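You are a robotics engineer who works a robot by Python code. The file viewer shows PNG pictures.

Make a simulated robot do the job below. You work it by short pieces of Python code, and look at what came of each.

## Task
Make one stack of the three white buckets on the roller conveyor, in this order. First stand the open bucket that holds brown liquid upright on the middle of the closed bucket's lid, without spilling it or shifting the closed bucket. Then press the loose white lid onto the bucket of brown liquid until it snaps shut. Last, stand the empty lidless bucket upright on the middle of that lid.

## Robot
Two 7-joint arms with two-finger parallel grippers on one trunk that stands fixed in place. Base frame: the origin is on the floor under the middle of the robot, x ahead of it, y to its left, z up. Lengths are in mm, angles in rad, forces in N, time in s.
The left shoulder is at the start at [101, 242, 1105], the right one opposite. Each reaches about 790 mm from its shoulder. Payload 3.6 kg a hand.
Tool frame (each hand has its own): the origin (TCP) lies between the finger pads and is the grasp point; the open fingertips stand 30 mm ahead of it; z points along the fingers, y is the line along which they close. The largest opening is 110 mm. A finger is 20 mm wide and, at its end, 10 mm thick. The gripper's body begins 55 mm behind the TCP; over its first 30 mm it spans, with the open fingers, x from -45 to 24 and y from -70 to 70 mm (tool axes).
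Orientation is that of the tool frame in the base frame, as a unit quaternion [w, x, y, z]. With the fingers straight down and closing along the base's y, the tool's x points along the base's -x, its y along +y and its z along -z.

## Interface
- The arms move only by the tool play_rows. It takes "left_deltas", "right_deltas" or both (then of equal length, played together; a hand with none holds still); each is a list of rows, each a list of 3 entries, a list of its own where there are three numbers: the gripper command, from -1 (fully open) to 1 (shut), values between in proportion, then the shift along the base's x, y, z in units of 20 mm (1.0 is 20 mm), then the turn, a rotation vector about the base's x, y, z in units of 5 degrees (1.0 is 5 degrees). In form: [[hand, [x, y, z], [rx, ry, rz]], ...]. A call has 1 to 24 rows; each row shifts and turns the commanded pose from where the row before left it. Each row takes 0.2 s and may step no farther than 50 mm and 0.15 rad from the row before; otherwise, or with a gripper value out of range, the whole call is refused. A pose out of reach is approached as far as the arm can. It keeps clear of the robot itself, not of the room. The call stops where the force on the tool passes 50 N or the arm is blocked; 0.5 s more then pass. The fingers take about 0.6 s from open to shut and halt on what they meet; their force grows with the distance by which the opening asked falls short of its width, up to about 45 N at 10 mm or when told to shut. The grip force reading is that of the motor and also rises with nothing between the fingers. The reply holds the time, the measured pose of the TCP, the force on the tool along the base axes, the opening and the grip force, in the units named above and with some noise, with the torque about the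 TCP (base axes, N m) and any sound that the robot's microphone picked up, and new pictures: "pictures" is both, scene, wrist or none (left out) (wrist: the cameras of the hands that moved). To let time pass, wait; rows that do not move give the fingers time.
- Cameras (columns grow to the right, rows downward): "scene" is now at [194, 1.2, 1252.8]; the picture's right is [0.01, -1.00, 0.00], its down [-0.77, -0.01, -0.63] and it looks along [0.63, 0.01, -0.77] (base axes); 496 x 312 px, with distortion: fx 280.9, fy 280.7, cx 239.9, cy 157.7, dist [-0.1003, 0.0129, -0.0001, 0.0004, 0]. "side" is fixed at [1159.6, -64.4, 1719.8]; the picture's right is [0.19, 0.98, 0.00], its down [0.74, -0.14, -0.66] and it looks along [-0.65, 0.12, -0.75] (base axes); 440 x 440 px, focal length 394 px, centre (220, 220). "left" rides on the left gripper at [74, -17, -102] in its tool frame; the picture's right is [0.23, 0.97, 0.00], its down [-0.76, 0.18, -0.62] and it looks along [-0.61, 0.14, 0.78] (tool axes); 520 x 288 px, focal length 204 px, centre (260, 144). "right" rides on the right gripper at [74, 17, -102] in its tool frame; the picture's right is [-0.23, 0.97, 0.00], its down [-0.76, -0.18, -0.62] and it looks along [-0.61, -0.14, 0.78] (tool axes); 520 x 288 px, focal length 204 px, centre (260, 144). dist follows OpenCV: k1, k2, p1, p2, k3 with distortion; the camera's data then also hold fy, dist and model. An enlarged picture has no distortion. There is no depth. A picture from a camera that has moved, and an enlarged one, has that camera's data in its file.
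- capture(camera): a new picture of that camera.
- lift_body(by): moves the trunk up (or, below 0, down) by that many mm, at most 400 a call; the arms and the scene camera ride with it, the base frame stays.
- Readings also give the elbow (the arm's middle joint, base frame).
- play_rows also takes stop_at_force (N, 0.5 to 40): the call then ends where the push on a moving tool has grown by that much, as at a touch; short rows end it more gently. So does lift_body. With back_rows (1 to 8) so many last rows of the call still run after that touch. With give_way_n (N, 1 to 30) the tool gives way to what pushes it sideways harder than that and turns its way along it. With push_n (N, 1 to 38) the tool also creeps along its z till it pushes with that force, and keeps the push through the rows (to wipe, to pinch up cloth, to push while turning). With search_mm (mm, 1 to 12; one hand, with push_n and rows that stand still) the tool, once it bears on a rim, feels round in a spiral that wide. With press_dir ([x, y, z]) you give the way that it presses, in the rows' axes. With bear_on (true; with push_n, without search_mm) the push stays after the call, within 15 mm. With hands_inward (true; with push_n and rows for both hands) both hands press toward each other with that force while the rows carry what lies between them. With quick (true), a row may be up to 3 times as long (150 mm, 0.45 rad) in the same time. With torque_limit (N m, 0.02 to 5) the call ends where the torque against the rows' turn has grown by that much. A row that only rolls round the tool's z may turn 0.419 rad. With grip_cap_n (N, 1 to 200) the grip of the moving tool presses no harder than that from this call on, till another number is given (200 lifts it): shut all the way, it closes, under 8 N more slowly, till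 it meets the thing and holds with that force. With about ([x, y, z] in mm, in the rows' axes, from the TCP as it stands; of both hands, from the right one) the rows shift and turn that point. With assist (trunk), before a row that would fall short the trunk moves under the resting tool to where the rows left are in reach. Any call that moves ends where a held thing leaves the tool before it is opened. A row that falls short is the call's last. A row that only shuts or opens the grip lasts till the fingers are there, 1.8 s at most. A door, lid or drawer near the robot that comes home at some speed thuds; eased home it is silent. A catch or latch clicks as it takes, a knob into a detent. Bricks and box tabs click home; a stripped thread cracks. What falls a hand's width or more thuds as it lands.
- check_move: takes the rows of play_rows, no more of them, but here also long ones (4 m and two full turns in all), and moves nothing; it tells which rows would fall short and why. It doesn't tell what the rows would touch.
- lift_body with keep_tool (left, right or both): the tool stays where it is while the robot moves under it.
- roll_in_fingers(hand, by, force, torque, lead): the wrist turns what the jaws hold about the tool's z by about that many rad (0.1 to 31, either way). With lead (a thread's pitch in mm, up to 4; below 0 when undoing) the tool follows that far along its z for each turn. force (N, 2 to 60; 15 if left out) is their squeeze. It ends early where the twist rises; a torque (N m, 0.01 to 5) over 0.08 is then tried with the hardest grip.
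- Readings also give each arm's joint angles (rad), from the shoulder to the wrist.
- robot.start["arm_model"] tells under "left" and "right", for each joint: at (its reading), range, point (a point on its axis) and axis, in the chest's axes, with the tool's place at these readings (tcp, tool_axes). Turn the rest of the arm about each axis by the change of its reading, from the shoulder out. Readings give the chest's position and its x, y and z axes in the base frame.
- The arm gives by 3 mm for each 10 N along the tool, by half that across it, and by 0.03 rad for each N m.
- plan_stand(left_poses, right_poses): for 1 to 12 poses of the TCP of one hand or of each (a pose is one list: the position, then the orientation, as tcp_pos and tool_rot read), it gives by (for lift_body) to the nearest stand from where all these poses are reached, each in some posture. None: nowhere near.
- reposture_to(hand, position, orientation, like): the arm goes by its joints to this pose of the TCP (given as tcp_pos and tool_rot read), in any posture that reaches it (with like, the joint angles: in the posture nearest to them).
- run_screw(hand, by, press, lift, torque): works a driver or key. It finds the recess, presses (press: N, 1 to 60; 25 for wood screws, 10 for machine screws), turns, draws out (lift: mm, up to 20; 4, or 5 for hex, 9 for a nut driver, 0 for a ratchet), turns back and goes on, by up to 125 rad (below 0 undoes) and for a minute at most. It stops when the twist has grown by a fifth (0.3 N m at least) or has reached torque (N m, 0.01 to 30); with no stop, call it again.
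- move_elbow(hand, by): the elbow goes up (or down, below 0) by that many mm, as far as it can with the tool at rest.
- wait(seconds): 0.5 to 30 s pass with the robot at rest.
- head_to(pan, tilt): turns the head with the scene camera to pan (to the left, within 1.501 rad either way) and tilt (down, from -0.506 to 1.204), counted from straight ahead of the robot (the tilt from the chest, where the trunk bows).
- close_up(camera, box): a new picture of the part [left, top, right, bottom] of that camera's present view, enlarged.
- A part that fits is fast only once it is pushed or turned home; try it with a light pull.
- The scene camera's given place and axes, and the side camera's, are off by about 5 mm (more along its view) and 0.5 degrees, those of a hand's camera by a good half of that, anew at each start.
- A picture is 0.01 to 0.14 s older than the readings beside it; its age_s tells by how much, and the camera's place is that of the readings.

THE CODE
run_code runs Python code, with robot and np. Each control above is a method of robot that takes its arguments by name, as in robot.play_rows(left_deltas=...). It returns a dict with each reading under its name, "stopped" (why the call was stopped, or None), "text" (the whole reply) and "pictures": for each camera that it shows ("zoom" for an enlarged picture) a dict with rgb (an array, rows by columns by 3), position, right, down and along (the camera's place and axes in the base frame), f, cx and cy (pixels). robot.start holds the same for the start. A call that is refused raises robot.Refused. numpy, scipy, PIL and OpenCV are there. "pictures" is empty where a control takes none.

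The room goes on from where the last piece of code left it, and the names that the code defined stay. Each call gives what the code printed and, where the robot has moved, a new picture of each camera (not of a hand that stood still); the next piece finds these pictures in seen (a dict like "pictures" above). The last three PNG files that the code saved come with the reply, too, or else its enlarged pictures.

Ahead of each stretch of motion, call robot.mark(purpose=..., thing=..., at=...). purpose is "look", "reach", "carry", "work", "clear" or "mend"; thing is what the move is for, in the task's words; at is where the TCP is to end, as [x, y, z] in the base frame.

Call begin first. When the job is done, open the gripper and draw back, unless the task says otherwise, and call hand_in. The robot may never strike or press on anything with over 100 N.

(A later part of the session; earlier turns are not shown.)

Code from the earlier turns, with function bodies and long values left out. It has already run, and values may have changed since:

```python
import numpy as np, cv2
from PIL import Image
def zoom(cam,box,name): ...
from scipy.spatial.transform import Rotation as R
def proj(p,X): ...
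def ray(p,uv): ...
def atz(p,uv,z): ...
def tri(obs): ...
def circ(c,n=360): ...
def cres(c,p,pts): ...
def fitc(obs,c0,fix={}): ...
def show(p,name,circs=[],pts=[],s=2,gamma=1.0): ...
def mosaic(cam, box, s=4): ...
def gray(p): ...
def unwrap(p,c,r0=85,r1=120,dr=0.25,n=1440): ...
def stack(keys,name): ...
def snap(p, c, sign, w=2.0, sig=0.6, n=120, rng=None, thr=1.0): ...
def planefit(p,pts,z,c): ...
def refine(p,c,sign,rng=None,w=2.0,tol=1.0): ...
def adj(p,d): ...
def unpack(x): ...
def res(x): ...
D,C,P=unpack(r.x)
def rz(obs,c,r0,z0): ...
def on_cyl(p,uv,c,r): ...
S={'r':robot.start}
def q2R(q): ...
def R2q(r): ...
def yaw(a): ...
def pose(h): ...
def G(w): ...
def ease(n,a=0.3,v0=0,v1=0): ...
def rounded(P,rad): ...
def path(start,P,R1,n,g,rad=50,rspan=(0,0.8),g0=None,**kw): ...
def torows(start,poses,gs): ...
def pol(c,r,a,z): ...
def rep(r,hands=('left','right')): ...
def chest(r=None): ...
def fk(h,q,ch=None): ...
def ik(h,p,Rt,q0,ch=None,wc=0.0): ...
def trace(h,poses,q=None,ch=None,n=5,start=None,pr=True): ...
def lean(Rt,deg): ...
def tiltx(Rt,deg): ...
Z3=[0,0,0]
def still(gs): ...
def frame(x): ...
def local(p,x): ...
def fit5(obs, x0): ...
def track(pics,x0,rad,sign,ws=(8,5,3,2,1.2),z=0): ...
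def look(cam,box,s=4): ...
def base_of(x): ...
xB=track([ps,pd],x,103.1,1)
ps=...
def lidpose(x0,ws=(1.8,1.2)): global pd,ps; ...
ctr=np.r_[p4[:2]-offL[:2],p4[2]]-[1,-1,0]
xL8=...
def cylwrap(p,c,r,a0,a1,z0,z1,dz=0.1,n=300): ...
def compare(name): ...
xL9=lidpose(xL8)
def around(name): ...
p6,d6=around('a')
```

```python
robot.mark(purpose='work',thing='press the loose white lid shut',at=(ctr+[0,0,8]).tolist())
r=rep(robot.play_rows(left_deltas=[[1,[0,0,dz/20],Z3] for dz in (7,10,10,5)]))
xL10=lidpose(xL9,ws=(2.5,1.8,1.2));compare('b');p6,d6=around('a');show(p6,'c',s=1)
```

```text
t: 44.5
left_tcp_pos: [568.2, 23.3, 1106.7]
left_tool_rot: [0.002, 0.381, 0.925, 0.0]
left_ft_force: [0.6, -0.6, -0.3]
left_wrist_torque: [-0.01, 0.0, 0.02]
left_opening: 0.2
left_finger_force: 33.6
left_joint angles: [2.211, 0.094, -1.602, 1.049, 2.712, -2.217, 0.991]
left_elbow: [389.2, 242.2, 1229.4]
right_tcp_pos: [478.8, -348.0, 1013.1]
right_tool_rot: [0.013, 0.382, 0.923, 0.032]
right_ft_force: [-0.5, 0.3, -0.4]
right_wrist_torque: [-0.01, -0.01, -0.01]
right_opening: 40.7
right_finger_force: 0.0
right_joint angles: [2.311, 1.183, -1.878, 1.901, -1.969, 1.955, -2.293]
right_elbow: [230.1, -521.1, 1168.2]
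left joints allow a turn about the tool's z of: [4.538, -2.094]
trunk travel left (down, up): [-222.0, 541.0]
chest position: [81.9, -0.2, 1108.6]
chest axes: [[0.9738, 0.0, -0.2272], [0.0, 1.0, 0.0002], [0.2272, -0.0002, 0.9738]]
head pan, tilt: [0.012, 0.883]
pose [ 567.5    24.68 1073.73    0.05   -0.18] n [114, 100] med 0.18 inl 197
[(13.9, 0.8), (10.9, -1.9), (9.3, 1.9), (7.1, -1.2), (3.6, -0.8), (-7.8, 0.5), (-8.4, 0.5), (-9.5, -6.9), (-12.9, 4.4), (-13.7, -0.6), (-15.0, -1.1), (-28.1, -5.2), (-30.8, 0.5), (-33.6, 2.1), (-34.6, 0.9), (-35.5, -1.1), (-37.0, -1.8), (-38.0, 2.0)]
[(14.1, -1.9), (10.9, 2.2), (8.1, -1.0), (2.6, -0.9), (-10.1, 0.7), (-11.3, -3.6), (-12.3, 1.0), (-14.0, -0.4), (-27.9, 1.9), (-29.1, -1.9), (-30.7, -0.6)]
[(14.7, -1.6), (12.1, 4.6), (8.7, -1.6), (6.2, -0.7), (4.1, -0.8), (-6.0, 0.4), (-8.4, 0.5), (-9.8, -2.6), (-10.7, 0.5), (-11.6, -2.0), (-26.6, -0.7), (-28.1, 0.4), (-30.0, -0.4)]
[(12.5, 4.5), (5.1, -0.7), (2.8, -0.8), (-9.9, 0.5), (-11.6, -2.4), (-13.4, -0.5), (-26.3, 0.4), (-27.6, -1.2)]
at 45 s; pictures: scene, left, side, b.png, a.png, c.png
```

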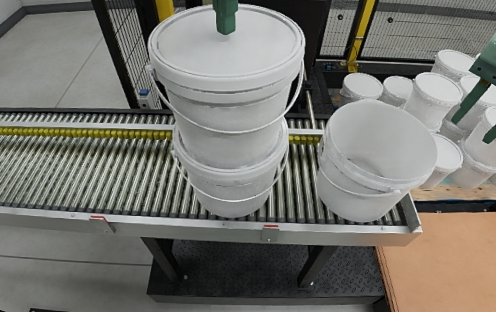

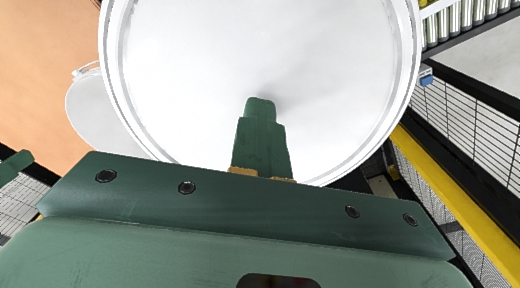

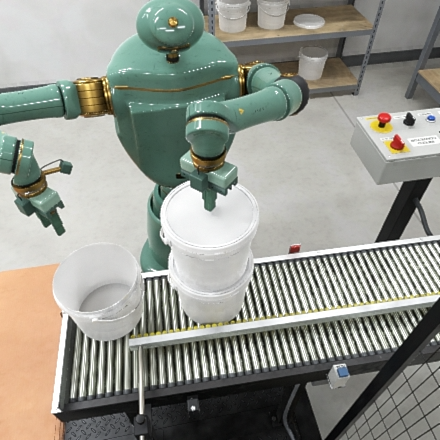

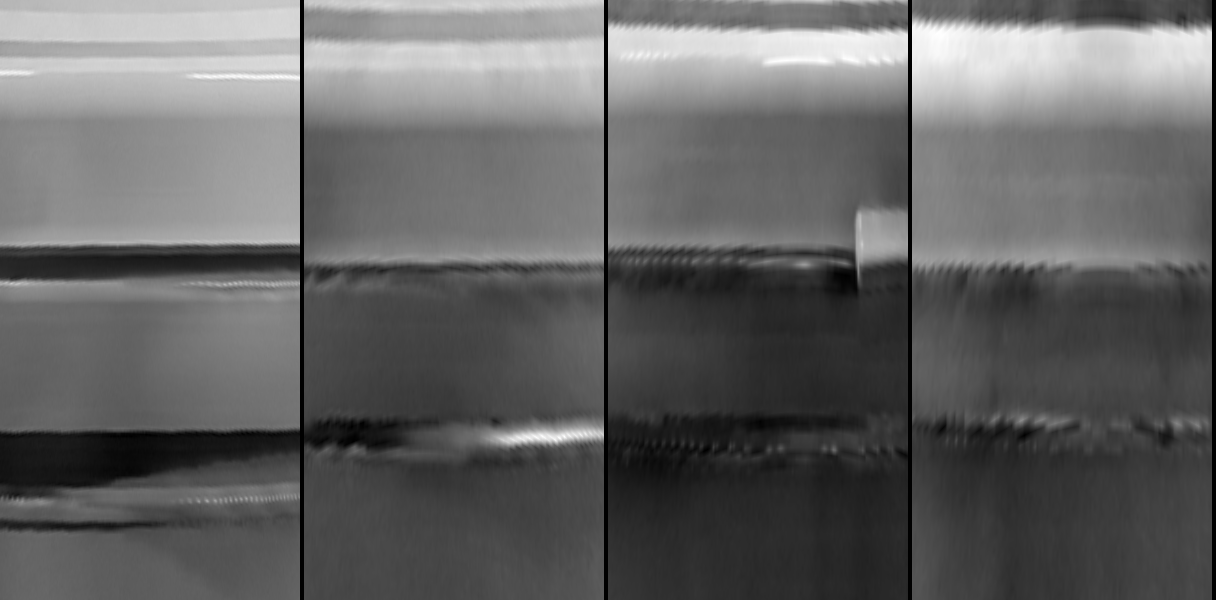

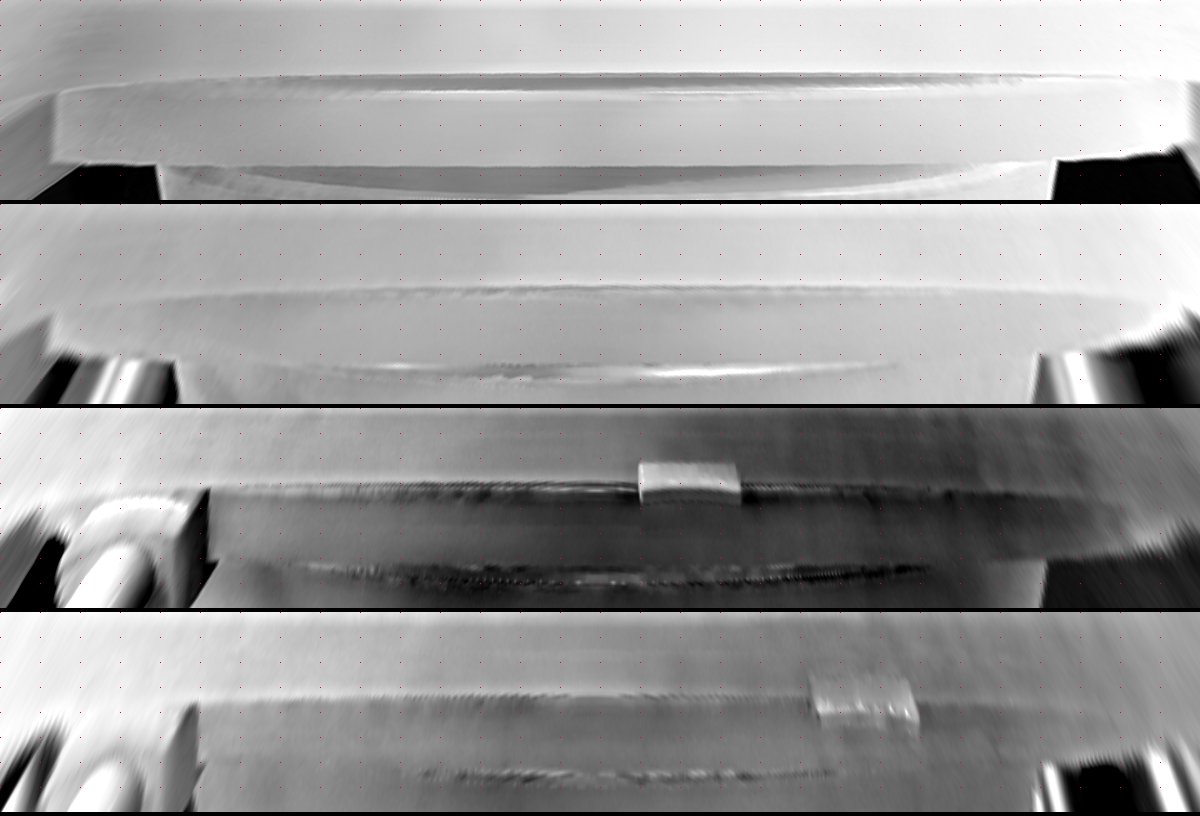

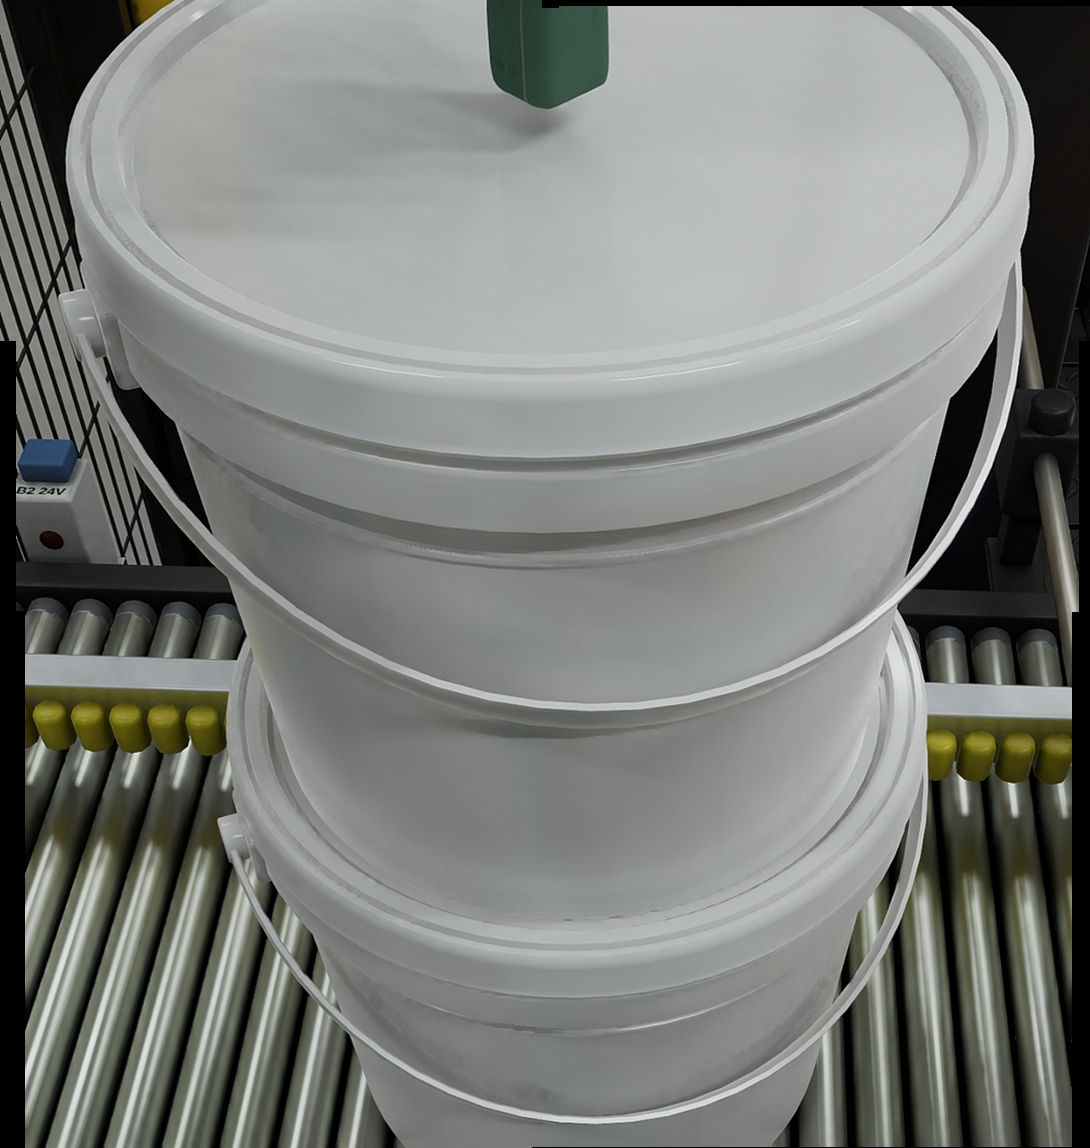

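```python
def brief(r,h='left'):
    S['r']=r
    known=('t:','left_','right_','left joints','right joints','trunk','chest','head')
    print(r['t'],r[h+'_tcp_pos'],r[h+'_tool_rot'],'F',r[h+'_ft_force'],r.get(h+'_mean force'),'T',r[h+'_wrist_torque'],'open',r[h+'_opening'],[l for l in r['text'].split('\n') if not l.startswith(known)])
    return r
robot.mark(purpose='work',thing='press the loose white lid shut',at=(ctr-[0,0,2]).tolist())
r=brief(robot.play_rows(left_deltas=[[-1,[0,0,-2/20],Z3]]*3+still([-1])))
r=brief(robot.play_rows(left_deltas=still([-1]*9),push_n=38))
xL11=lidpose(xL10,ws=(2.5,1.8,1.2));compare('b')
```

```text
45.7 [567.3, 25.1, 1100.0] [0.002, 0.381, 0.925, 0.0] F [0.6, 0.0, 0.6] None T [0.02, -0.02, 0.0] open 109.6 []
47.7 [565.4, 23.3, 1097.7] [0.005, 0.381, 0.925, -0.001] F [4.7, 0.2, 37.9] [4.2, 0.11, 29.68] T [0.09, 0.27, -0.03] open 109.6 []
pose [ 566.68   24.61 1073.33    0.05   -0.29] n [110, 100] med 0.17 inl 186
[(12.7, 1.0), (9.8, -1.7), (8.2, 1.8), (6.0, -1.2), (2.4, -0.8), (-8.9, 0.5), (-9.6, 0.5), (-10.7, -6.9), (-13.6, 3.5), (-15.6, -0.9), (-28.7, -5.2), (-31.5, 0.5), (-33.3, 0.9), (-34.3, 2.1), (-35.2, 0.8), (-36.1, -1.1), (-37.7, -1.8), (-38.7, 2.1)]
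[(13.9, -2.0), (10.7, 2.3), (7.9, -1.0), (6.3, -0.4), (2.5, -0.9), (-9.3, 0.4), (-10.3, 0.7), (-11.4, -3.6), (-12.4, 1.2), (-14.0, -0.5), (-26.8, -0.8), (-28.0, 2.5), (-29.3, -1.8), (-30.8, -0.8)]
[(13.1, 4.6), (9.7, -1.5), (5.0, -0.8), (-5.0, 0.4), (-7.5, 0.5), (-8.9, -2.9), (-10.0, 0.5), (-11.0, -1.7), (-25.9, -0.7), (-27.4, 0.5)]
[(12.6, 4.5), (5.4, -0.7), (2.9, -0.8), (-9.8, 0.5), (-11.5, -2.3), (-13.3, -0.5), (-27.5, -1.2)]
at 48 s; pictures: scene, left, side, b.png
```

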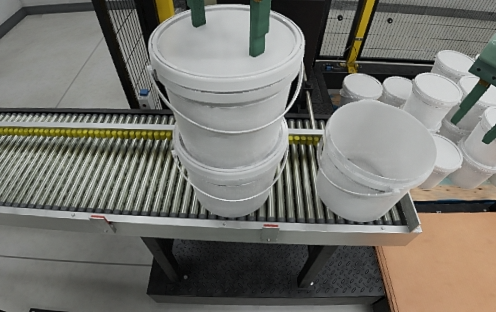

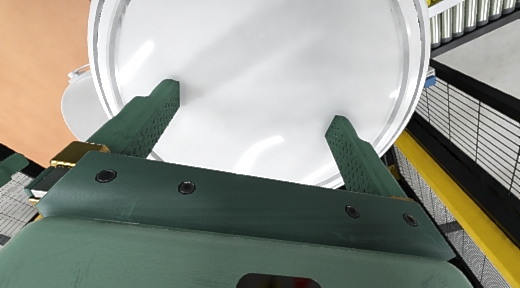

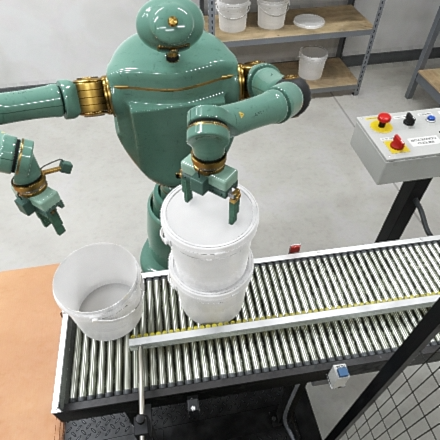

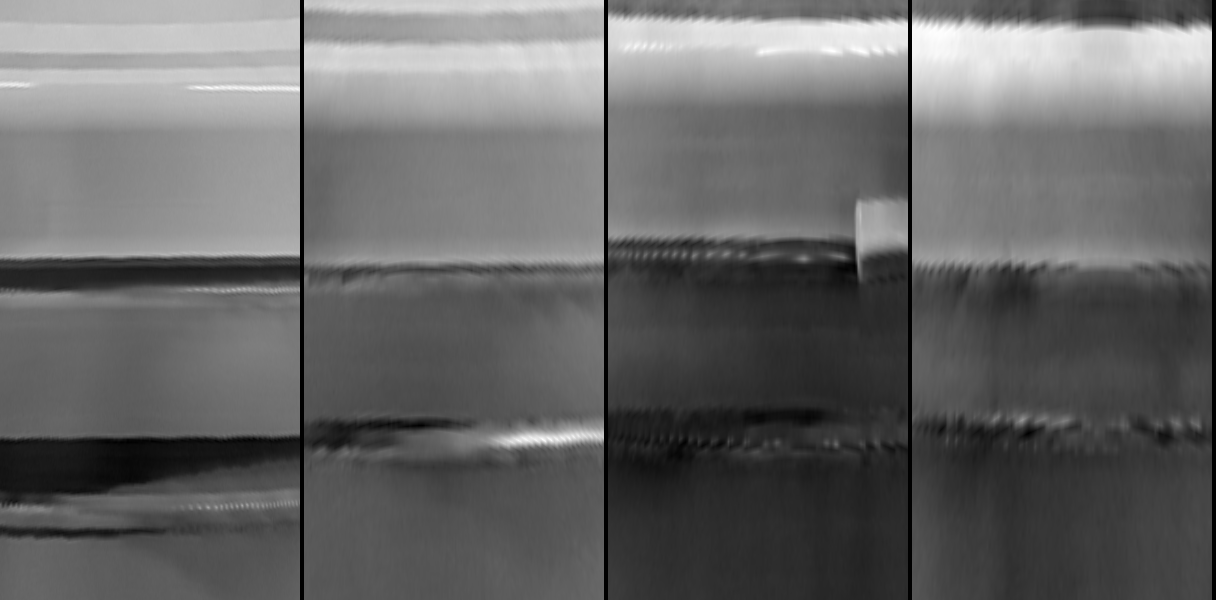

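```python
r=brief(robot.play_rows(left_deltas=[[-1,[0.5/20,0,-1.2/20],Z3]]*4+still([-1]*3)))
xL12=lidpose(xL11,ws=(2.5,1.8,1.2));compare('b')
```

```text
49.2 [565.4, 23.2, 1097.5] [0.005, 0.381, 0.925, -0.001] F [-0.8, 1.6, 45.8] [-0.51, 1.42, 46.27] T [0.15, 0.35, -0.01] open 109.6 []
pose [ 566.55   24.58 1073.11   -0.04   -0.35] n [110, 100] med 0.19 inl 188
[(12.3, 0.9), (9.4, -1.7), (7.8, 1.8), (5.6, -1.2), (2.0, -0.8), (-9.4, 0.5), (-10.0, 0.5), (-11.1, -6.9), (-13.6, 2.9), (-14.5, 1.8), (-15.5, -0.8), (-28.6, -5.2), (-31.5, 0.5), (-34.2, 2.1), (-35.2, 0.9), (-36.1, -1.2), (-37.6, -1.7), (-38.6, 2.1)]
[(13.9, -2.1), (10.8, 2.3), (8.0, -1.0), (6.3, -0.4), (2.6, -0.9), (-10.1, 0.7), (-11.3, -3.6), (-12.4, 1.1), (-14.1, -0.6), (-26.7, -0.7), (-28.0, 2.2), (-29.3, -1.7), (-30.8, -0.9)]
[(13.1, 4.6), (9.7, -1.5), (5.1, -0.8), (-5.0, 0.4), (-7.5, 0.5), (-8.9, -3.0), (-10.2, 0.5), (-11.2, -1.6), (-26.2, -0.7), (-27.7, 0.4)]
[(12.5, 4.5), (5.1, -0.7), (2.7, -0.8), (-9.9, 0.5), (-11.6, -2.4), (-13.3, -0.5), (-26.3, 0.4), (-27.6, -1.2)]
at 49 s; pictures: scene, side, b.png
```

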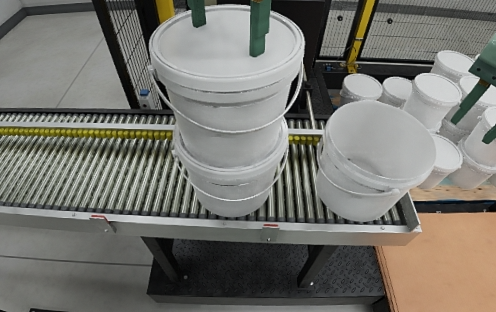

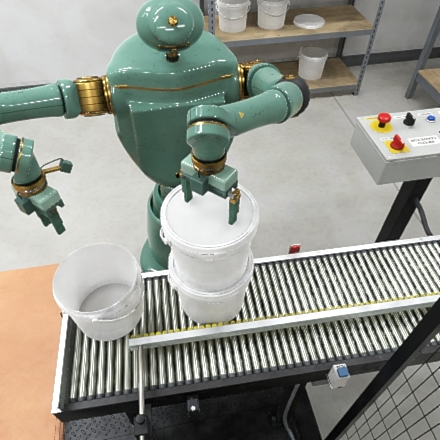

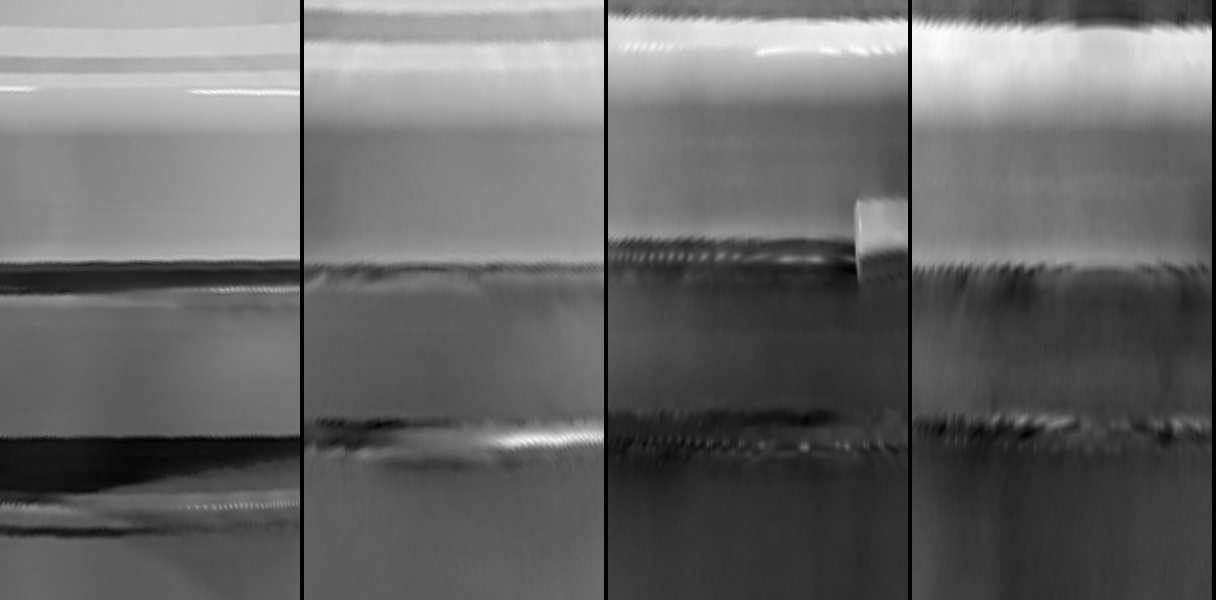

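```python
nrk=np.array([-0.7071,0.7071,0])
def rock(deg,n,dz=0,dxy=(0,0)):
    return brief(robot.play_rows(left_deltas=[[-1,[dxy[0]/20/n,dxy[1]/20/n,dz/20/n],(nrk*deg/5/n).tolist()]]*n+still([-1]*2),about=[0,0,-30]))
def cop(r,h='left'):
    F=np.array(r.get(h+'_mean force') or r[h+'_ft_force']);T=np.array(r[h+'_wrist_torque'])*1000
    print('cop',np.round([(-30*F[0]-T[1])/F[2],(T[0]-30*F[1])/F[2]],1))
r=rock(1.2,3,dz=0.8);cop(r)
xL13=lidpose(xL12,ws=(2.5,1.8,1.2));compare('b')
```

```text
50.3 [565.8, 23.1, 1097.7] [0.003, 0.381, 0.924, -0.002] F [-2.6, 0.3, 44.2] [-2.3, 0.12, 42.85] T [0.49, -0.1, 0.22] open 109.6 []
cop [ 3.9 11.4]
pose [ 566.84   24.53 1073.29   -0.     -0.14] n [110, 98] med 0.18 inl 186
[(13.0, 0.9), (10.1, -1.8), (8.5, 1.8), (6.3, -1.2), (2.7, -0.8), (-8.7, 0.5), (-10.4, -6.8), (-13.3, 3.7), (-15.3, -0.9), (-28.4, -5.2), (-31.3, 0.6), (-34.0, 2.0), (-35.0, 0.9), (-35.9, -1.1), (-37.4, -1.6), (-38.5, 2.0)]
[(13.9, -2.1), (10.8, 2.3), (8.0, -1.0), (6.2, -0.4), (2.6, -0.9), (-9.2, 0.4), (-10.1, 0.7), (-11.3, -3.6), (-12.4, 0.9), (-14.1, -0.6), (-26.8, -0.7), (-28.1, 2.2), (-29.4, -1.7), (-30.9, -0.8)]
[(12.6, 4.6), (9.1, -1.5), (6.6, -0.7), (4.5, -0.8), (-5.6, 0.4), (-8.1, 0.5), (-9.4, -2.7), (-10.5, 0.4), (-11.4, -1.7), (-26.4, -0.8), (-27.9, 0.4)]
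[(12.4, 4.5), (2.8, -0.8), (-9.9, 0.5), (-11.6, -2.4), (-13.4, -0.5), (-26.3, 0.4), (-27.6, -1.2)]
at 50 s; pictures: scene, side, b.png
```

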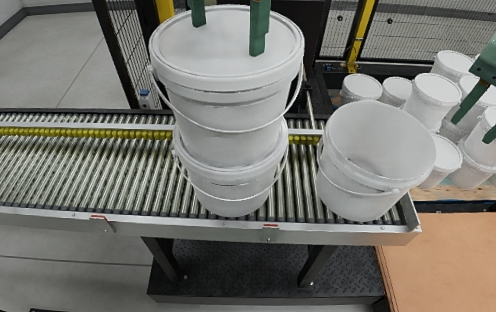

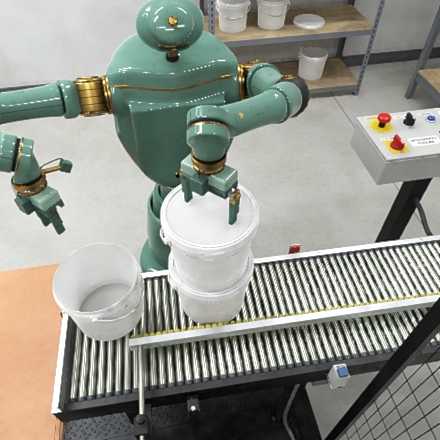

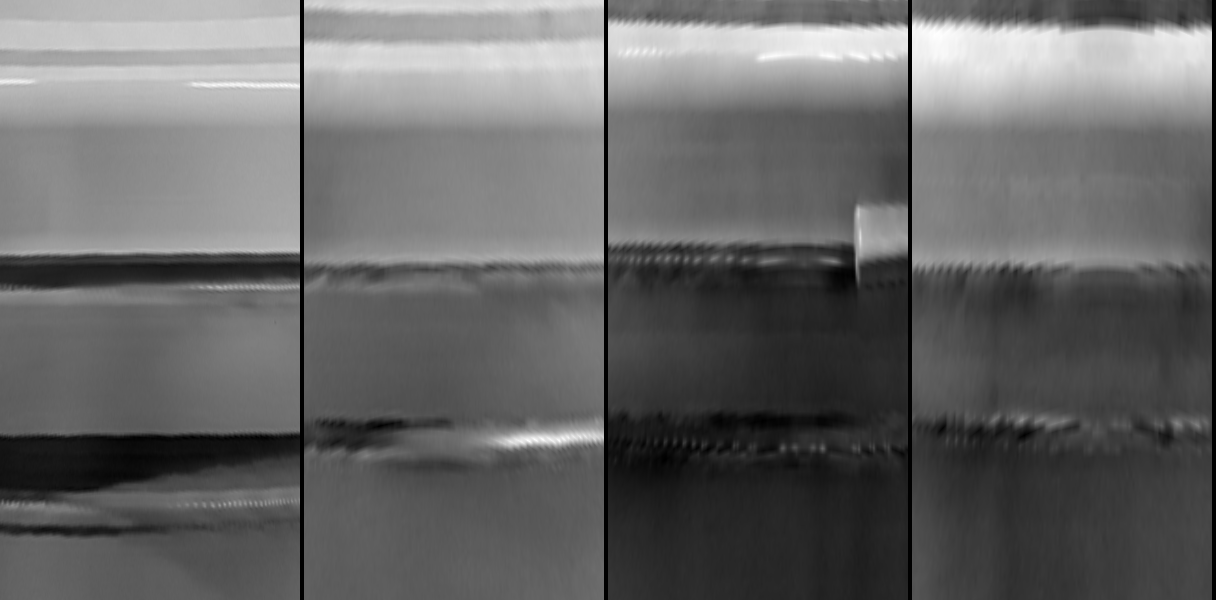

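```python
r=rock(3.0,5,dz=-1.0,dxy=(-2.2,-1.1));cop(r)
xL13=lidpose(xL13,ws=(2.5,1.8,1.2));compare('b');p6,d6=around('a')
```

```text
51.8 [567.1, 23.3, 1097.2] [0.002, 0.381, 0.924, -0.006] F [1.1, -1.0, 45.1] [2.22, -0.72, 44.62] T [1.36, -1.17, -0.06] open 109.6 []
cop [24.7 31. ]
pose [ 566.97   24.8  1072.89   -0.39    0.16] n [110, 97] med 0.19 inl 187
[(13.2, 0.8), (10.3, -1.5), (8.7, 1.5), (6.6, -1.4), (3.1, -0.8), (-8.6, 0.5), (-10.1, -5.8), (-13.3, 3.4), (-15.3, -0.9), (-28.4, -5.1), (-31.4, 0.6), (-34.0, 2.0), (-35.0, 0.8), (-36.0, -1.1), (-37.4, -1.6), (-38.5, 2.0)]
[(13.9, -2.0), (10.8, 2.3), (7.9, -1.0), (6.3, -0.4), (2.6, -0.9), (-9.3, 0.4), (-10.2, 0.7), (-11.4, -3.6), (-12.4, 1.1), (-14.1, -0.6), (-26.9, -0.7), (-28.1, 2.3), (-29.4, -1.8), (-30.9, -0.9)]
[(14.5, -2.8), (11.6, 4.0), (8.1, -1.6), (6.0, -0.7), (3.7, -0.8), (-6.6, 0.4), (-8.7, 0.5), (-10.1, -2.1), (-11.7, -1.5), (-26.4, -0.7), (-27.8, 0.5)]
[(12.4, 4.5), (4.6, -0.7), (2.8, -0.8), (-9.9, 0.5), (-11.6, -2.4), (-13.4, -0.5), (-26.3, 0.4), (-27.6, -1.2)]
at 52 s; pictures: scene, side, b.png, a.png
```

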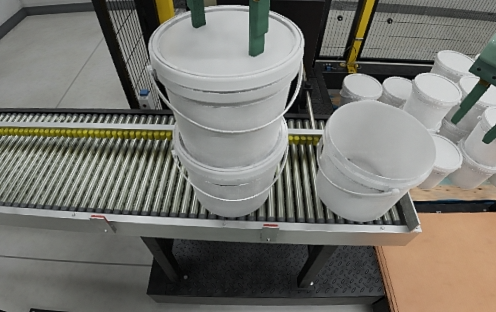

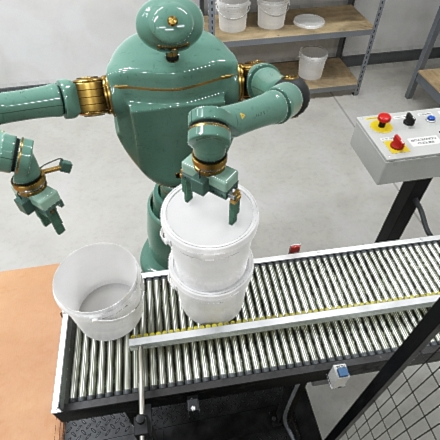

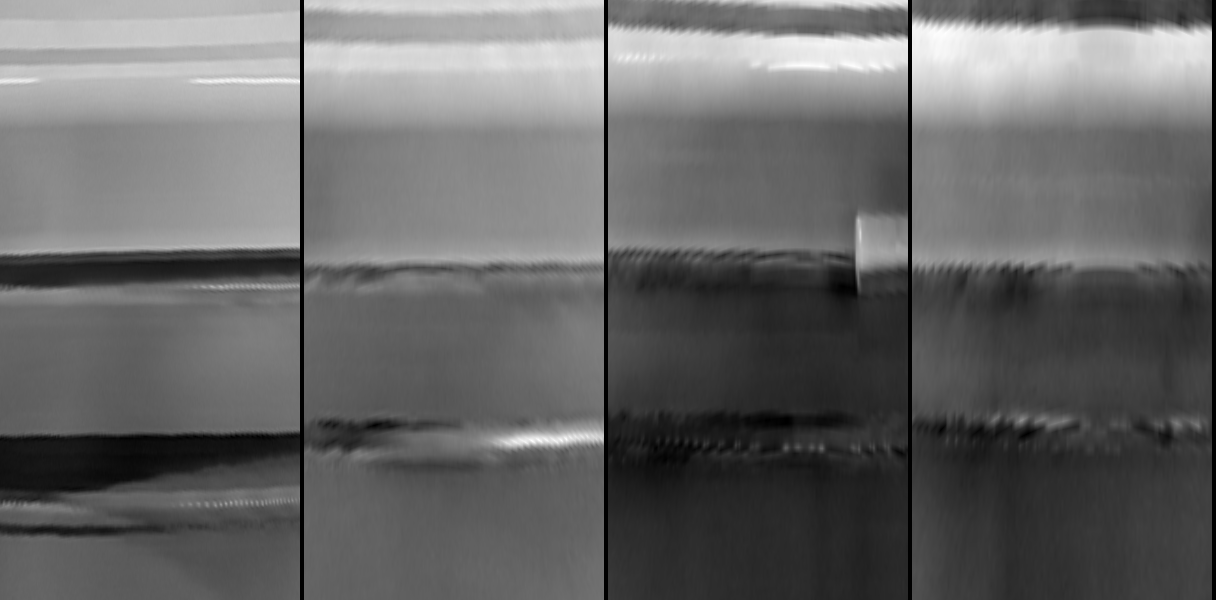

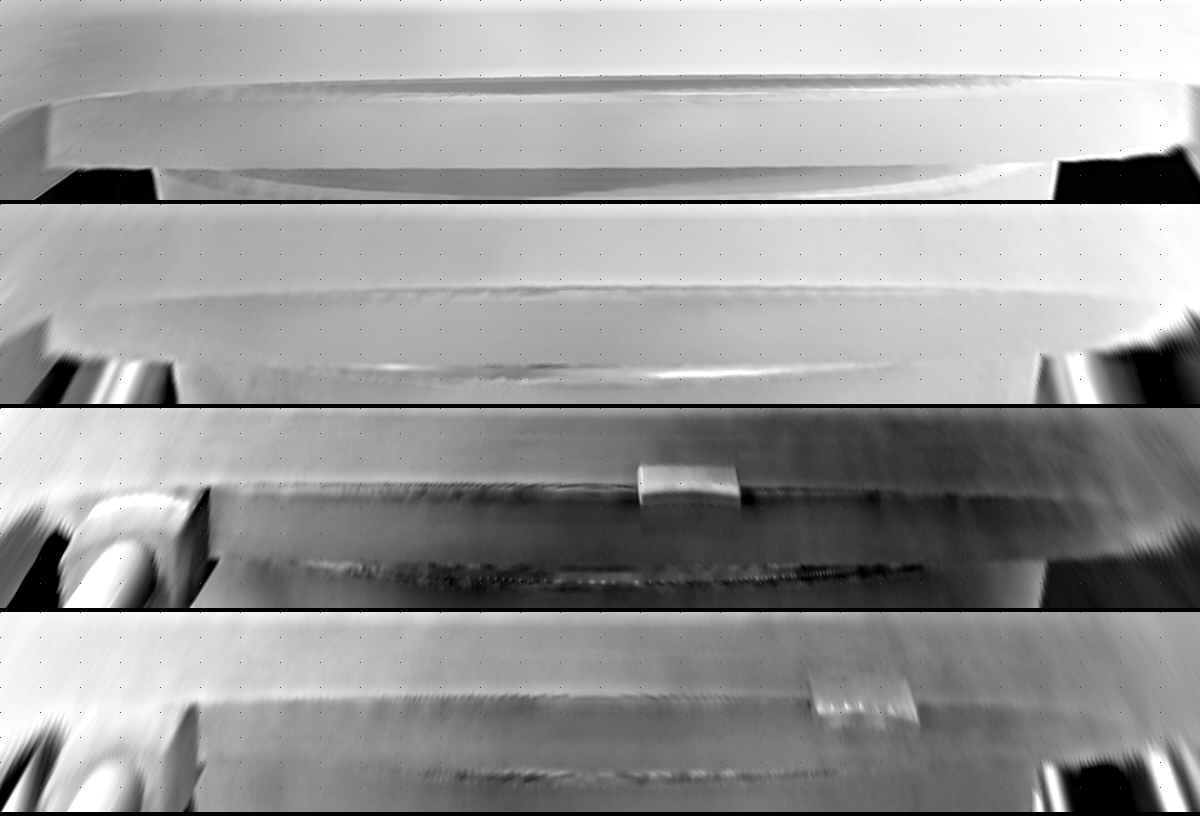

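```python
r=rock(-5.6,8,dz=-0.4,dxy=(3.0,1.4));cop(r)
xL14=lidpose(xL13,ws=(2.5,1.8,1.2));compare('b');p6,d6=around('a')
```

```text
53.9 [566.2, 23.9, 1097.5] [0.006, 0.381, 0.925, 0.002] F [-0.8, 1.0, 44.1] [-2.02, 0.64, 46.25] T [-0.23, 0.76, -0.04] open 109.6 []
cop [-15.1  -5.4]
pose [ 566.65   24.34 1072.84    0.33   -0.6 ] n [110, 99] med 0.18 inl 192
[(11.7, 0.9), (8.7, -1.8), (7.1, 1.9), (5.7, -0.5), (4.7, -1.0), (1.3, -0.9), (-10.1, 0.5), (-10.7, 0.5), (-11.8, -6.9), (-14.6, 3.0), (-15.6, -0.8), (-28.6, -5.3), (-31.4, 0.5), (-34.2, 2.1), (-35.2, 1.0), (-36.1, -1.3), (-37.6, -1.7), (-38.6, 2.1)]
[(13.9, -2.1), (10.8, 2.3), (7.9, -1.0), (6.3, -0.4), (2.6, -0.9), (-9.2, 0.4), (-10.2, 0.7), (-11.4, -3.7), (-12.4, 1.1), (-14.1, -0.7), (-26.8, -0.7), (-28.0, 2.2), (-29.4, -1.7), (-30.8, -0.9)]
[(14.2, -0.4), (12.9, 4.7), (9.5, -1.4), (4.8, -0.8), (-5.0, 0.4), (-7.8, 0.5), (-9.2, -2.8), (-10.3, 0.6), (-11.2, -1.8), (-26.2, -0.8), (-27.7, 0.5)]
[(12.5, 4.5), (5.1, -0.7), (2.8, -0.8), (-9.9, 0.5), (-11.6, -2.4), (-13.4, -0.5), (-26.2, 0.4), (-27.6, -1.2)]
at 54 s; pictures: scene, side, b.png, a.png
```

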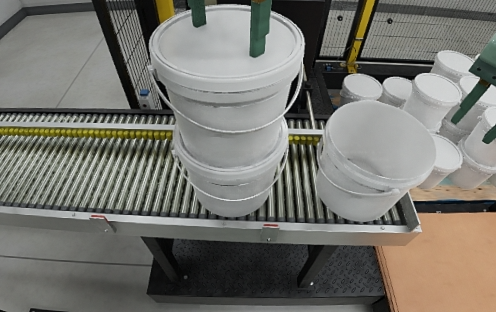

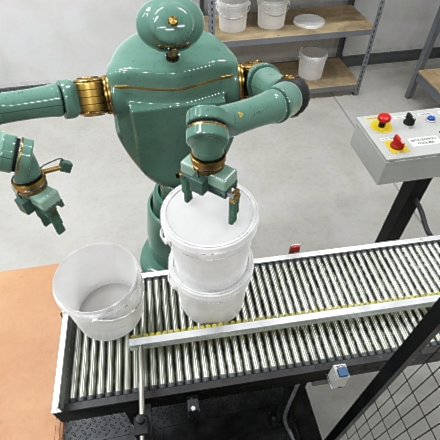

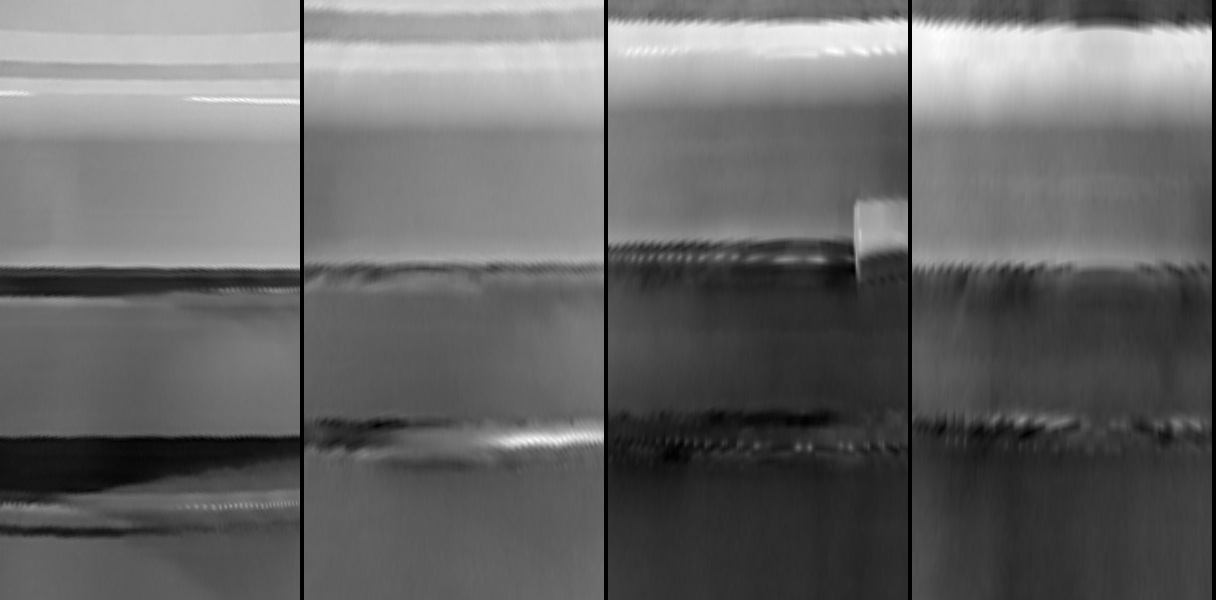

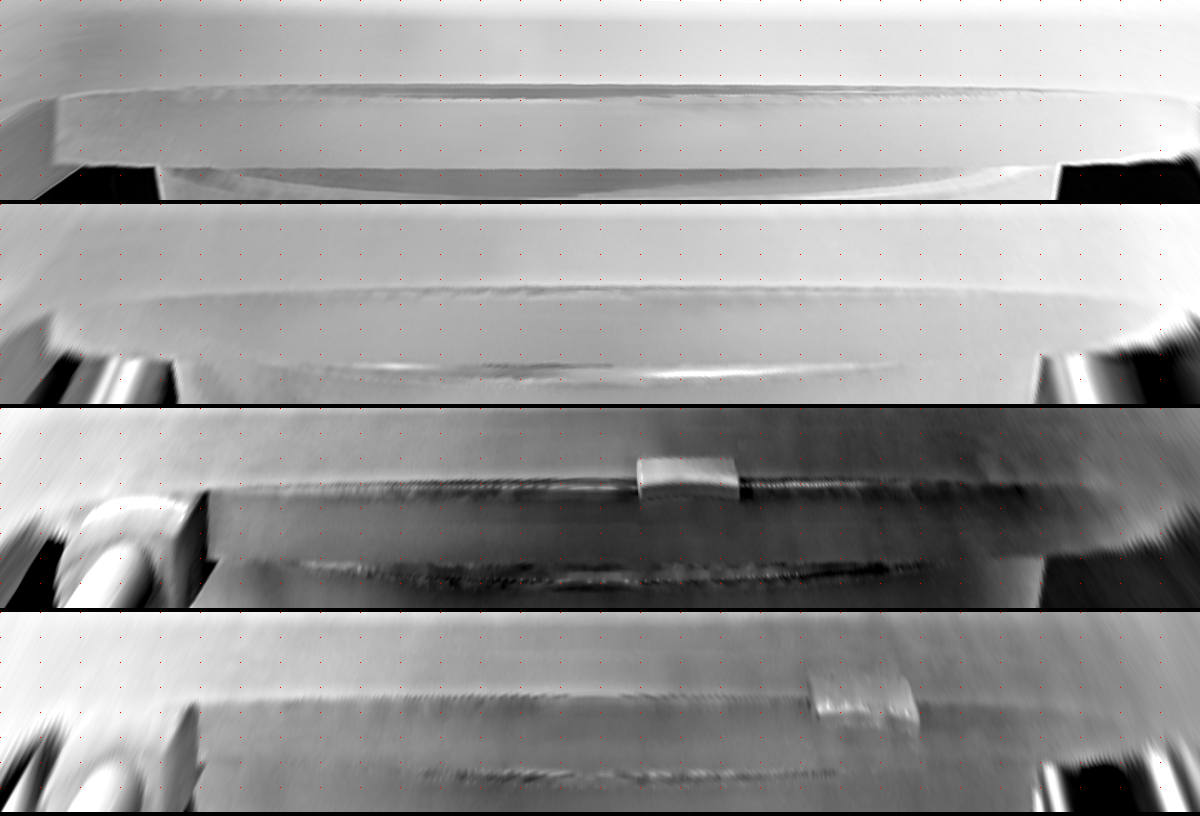

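```python
cB2=np.array([567.0,24.5])
pL2=np.r_[cB2+[0.5,77-1.5],1104];pR2=np.r_[cB2+[0,-77],1106]
pl,Rl=pose('left')
cmdL=(np.array([569.5,24.0,1097.5-23.5]),R.from_rotvec(np.radians(-1.4)*nrk)*yaw(-45))
trace('right',[(pR2+[-20,-80,30],yaw(-45)),(pR2,yaw(-45))]);trace('left',[(pL2,yaw(-85))])
L=path(cmdL,[cmdL[0]+[0,0,46],pL2+[0,0,16],pL2],yaw(-85),14,1,rad=[14,14],rspan=(0.25,0.9),g0=-1)
Rr=path(pose('right'),[[505,-250,1135],pR2+[0,0,29],pR2],yaw(-45),14,1,rad=[60,25],rspan=(0,0.7),g0=G(40))
ck=robot.check_move(left_deltas=L,right_deltas=Rr);print(ck['text'],max(np.linalg.norm(l[1])*20 for l in Rr),max(np.linalg.norm(l[2])*5 for l in L))
if 'short' not in ck['text']:
    robot.mark(purpose='reach',thing='loose white lid, to press it with both hands',at=pR2.tolist())
    r=rep(robot.play_rows(left_deltas=L,right_deltas=Rr))
    xL15=lidpose(xL10);show(ps,'a',s=1.5);Image.fromarray(mosaic('side',[100,40,330,300],3)['rgb']).save('b.png')
```

```text
right [ 547. -132. 1136.] err 0.0 [ 2.35  0.4  -1.73  1.31 -1.88  2.2  -2.22] minmargin j1 0.62 elbow [ 355. -338. 1257.]
  right [ 567.  -52. 1106.] err 0.0 [ 2.24  0.17 -1.68  1.11 -1.91  2.15 -2.15] minmargin j2 0.57 elbow [ 381. -267. 1237.]
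  left [ 568.  100. 1104.] err 0.0 [ 2.1   0.31 -1.43  1.22  2.69 -2.41  0.4 ] minmargin j5 0.18 elbow [ 389.  308. 1200.]
every row is in reach 34.84184644720855 5.624440659660868
t: 57.2
left_tcp_pos: [569.7, 100.5, 1106.4]
left_tool_rot: [0.0, 0.675, 0.738, -0.001]
left_ft_force: [0.2, -0.2, 0.2]
left_wrist_torque: [-0.02, 0.0, 0.0]
left_opening: 0.0
left_finger_force: 35.5
left_joint angles: [2.101, 0.309, -1.415, 1.229, 2.702, -2.428, 0.422]
left_elbow: [392.7, 307.9, 1198.0]
right_tcp_pos: [571.6, -51.7, 1103.9]
right_tool_rot: [-0.002, 0.384, 0.923, -0.002]
right_ft_force: [0.0, 0.4, 0.2]
right_wrist_torque: [-0.01, 0.0, -0.03]
right_opening: 0.1
right_finger_force: 31.0
right_joint angles: [2.278, 0.164, -1.744, 1.107, -1.831, 2.112, -2.143]
right_elbow: [378.9, -265.3, 1241.6]
left joints allow a turn about the tool's z of: [3.665, -2.967]
right joints allow a turn about the tool's z of: [5.585, -0.873]
trunk travel left (down, up): [-222.0, 541.0]
chest position: [83.0, 0.7, 1109.0]
chest axes: [[0.9738, 0.0001, -0.2273], [-0.0001, 1.0, 0.0], [0.2273, 0.0, 0.9738]]
head pan, tilt: [0.012, 0.883]
pose [ 567.27   24.63 1073.68    0.08   -0.19] n [96, 96] med 0.23 inl 162
at 57 s; pictures: scene, right, left, side, a.png, b.png
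```

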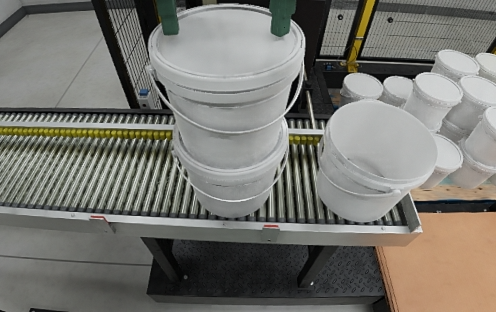

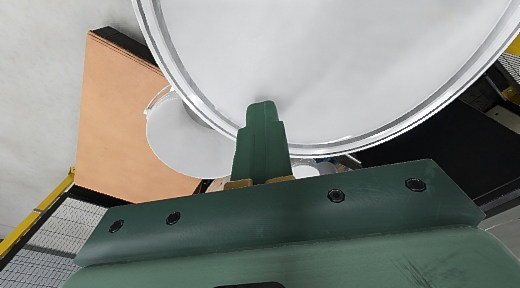

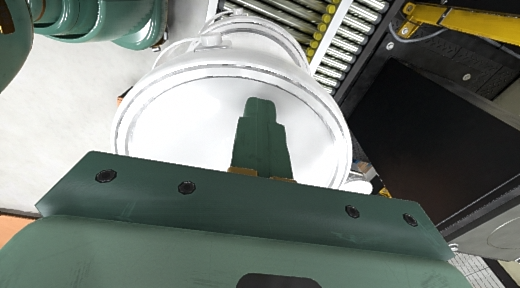

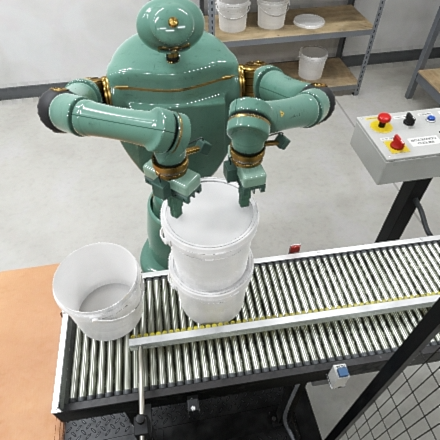

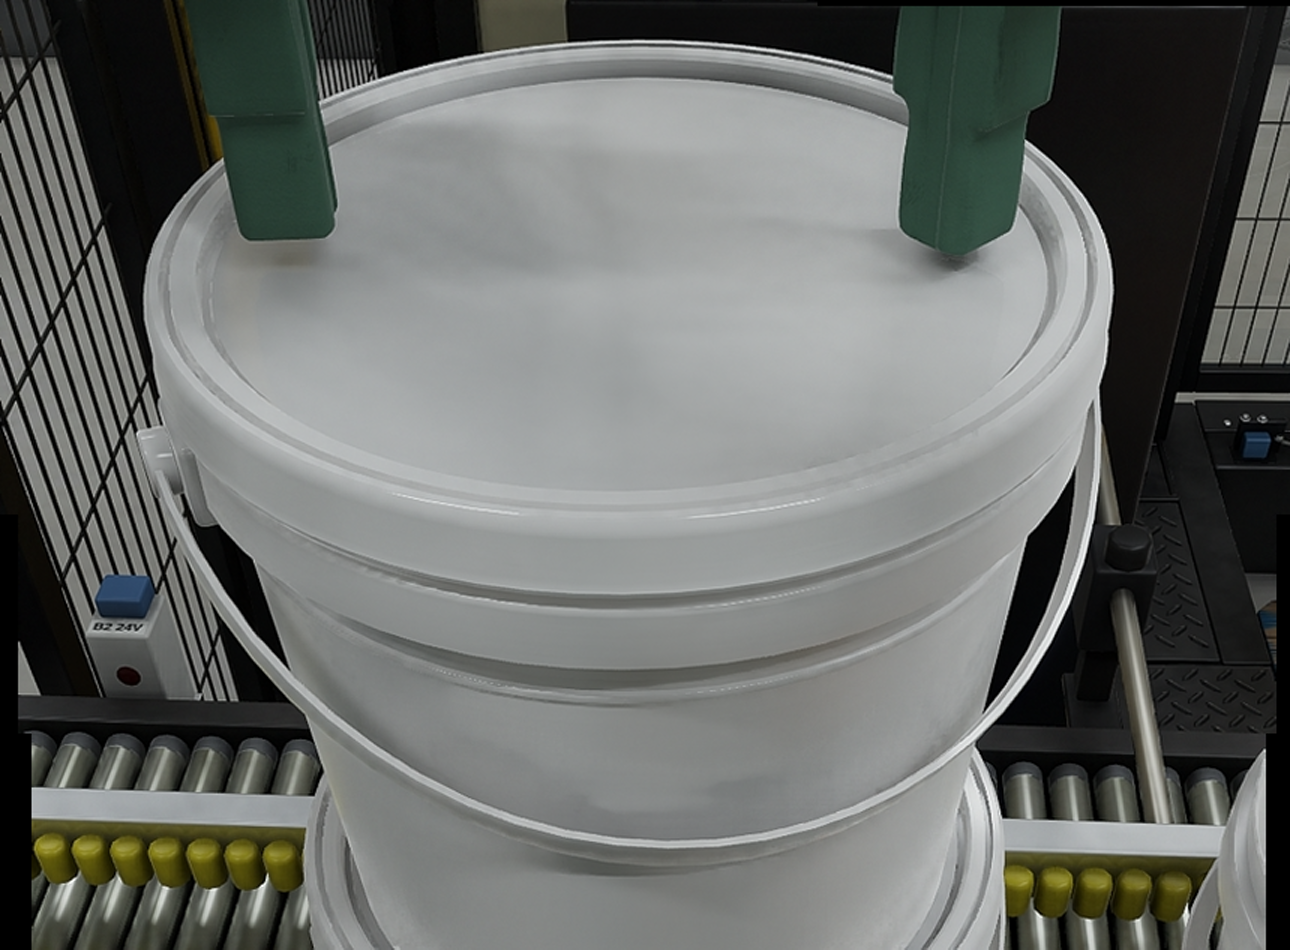

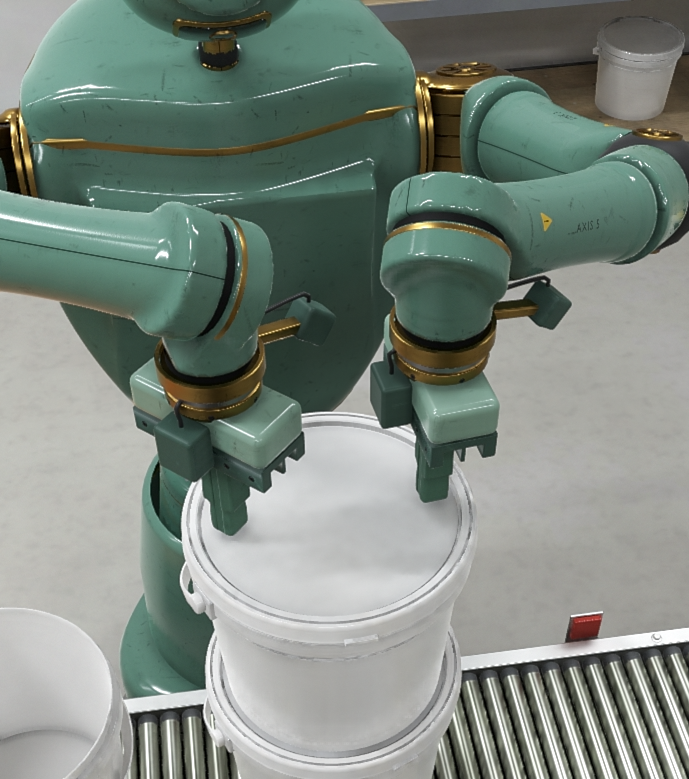

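```python
robot.mark(purpose='work',thing='press the loose white lid shut',at=[569,-52,1096])
L=[[1,[0,0,-2/20],Z3]]*2+[[1,[0.3/20,0,0],Z3]]*5+still([1]*3)
Rr=[[1,[-1/20,0,-0.7/20],Z3]]*2+[[1,[0.3/20,0,0],Z3]]*5+still([1]*3)
r=robot.play_rows(left_deltas=L,right_deltas=Rr,push_n=28);brief(r);brief(r,'right')
xL16=lidpose(xL15,ws=(2.5,1.8,1.2));compare('b')
```

```text
59.4 [567.9, 100.2, 1097.1] [0.004, 0.676, 0.737, 0.002] F [2.3, 1.0, 29.1] [1.53, 0.91, 27.21] T [0.11, 0.06, -0.12] open 0.0 ['heard: snap']
59.4 [568.3, -51.1, 1097.5] [0.002, 0.385, 0.923, 0.003] F [5.9, 0.2, 26.3] [4.7, -0.11, 27.49] T [-0.06, -0.02, -0.05] open 0.1 ['heard: snap']
pose [ 566.26   24.43 1072.31    0.06   -0.24] n [98, 91] med 0.23 inl 158
[(11.5, 1.4), (8.6, -1.2), (7.0, 1.6), (5.4, 0.4), (4.7, -1.2), (1.2, -0.8), (-10.3, 0.5), (-10.9, 0.5), (-11.9, -6.4), (-14.1, 2.3), (-14.9, 2.7), (-15.9, -1.0), (-29.1, -4.9), (-31.9, 0.5), (-33.5, 0.9), (-34.7, 2.3), (-35.6, 1.1), (-36.5, -1.1), (-38.0, -2.0), (-39.0, 2.2)]
[(13.9, -2.1), (10.7, 2.2), (7.9, -1.0), (2.5, -0.8), (-9.2, 0.4), (-10.2, 0.7), (-11.4, -3.9), (-12.5, 1.2), (-14.0, -0.5), (-26.8, -1.0), (-28.1, 2.3), (-29.3, -1.7), (-30.8, -0.8)]
[(14.7, -0.5), (12.4, 4.2), (9.8, 1.1), (8.7, -1.1), (4.3, -0.7), (-5.6, 0.4), (-8.2, 0.5), (-9.6, -2.5), (-10.9, -1.1), (-25.5, -0.6), (-27.0, 0.4), (-28.9, -0.5)]
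[(12.6, 4.5), (5.4, -0.7), (2.9, -0.7), (-9.8, 0.5), (-11.5, -2.3), (-13.3, -0.6), (-27.5, -1.3)]
at 59 s; pictures: scene, right, left, side, b.png
```

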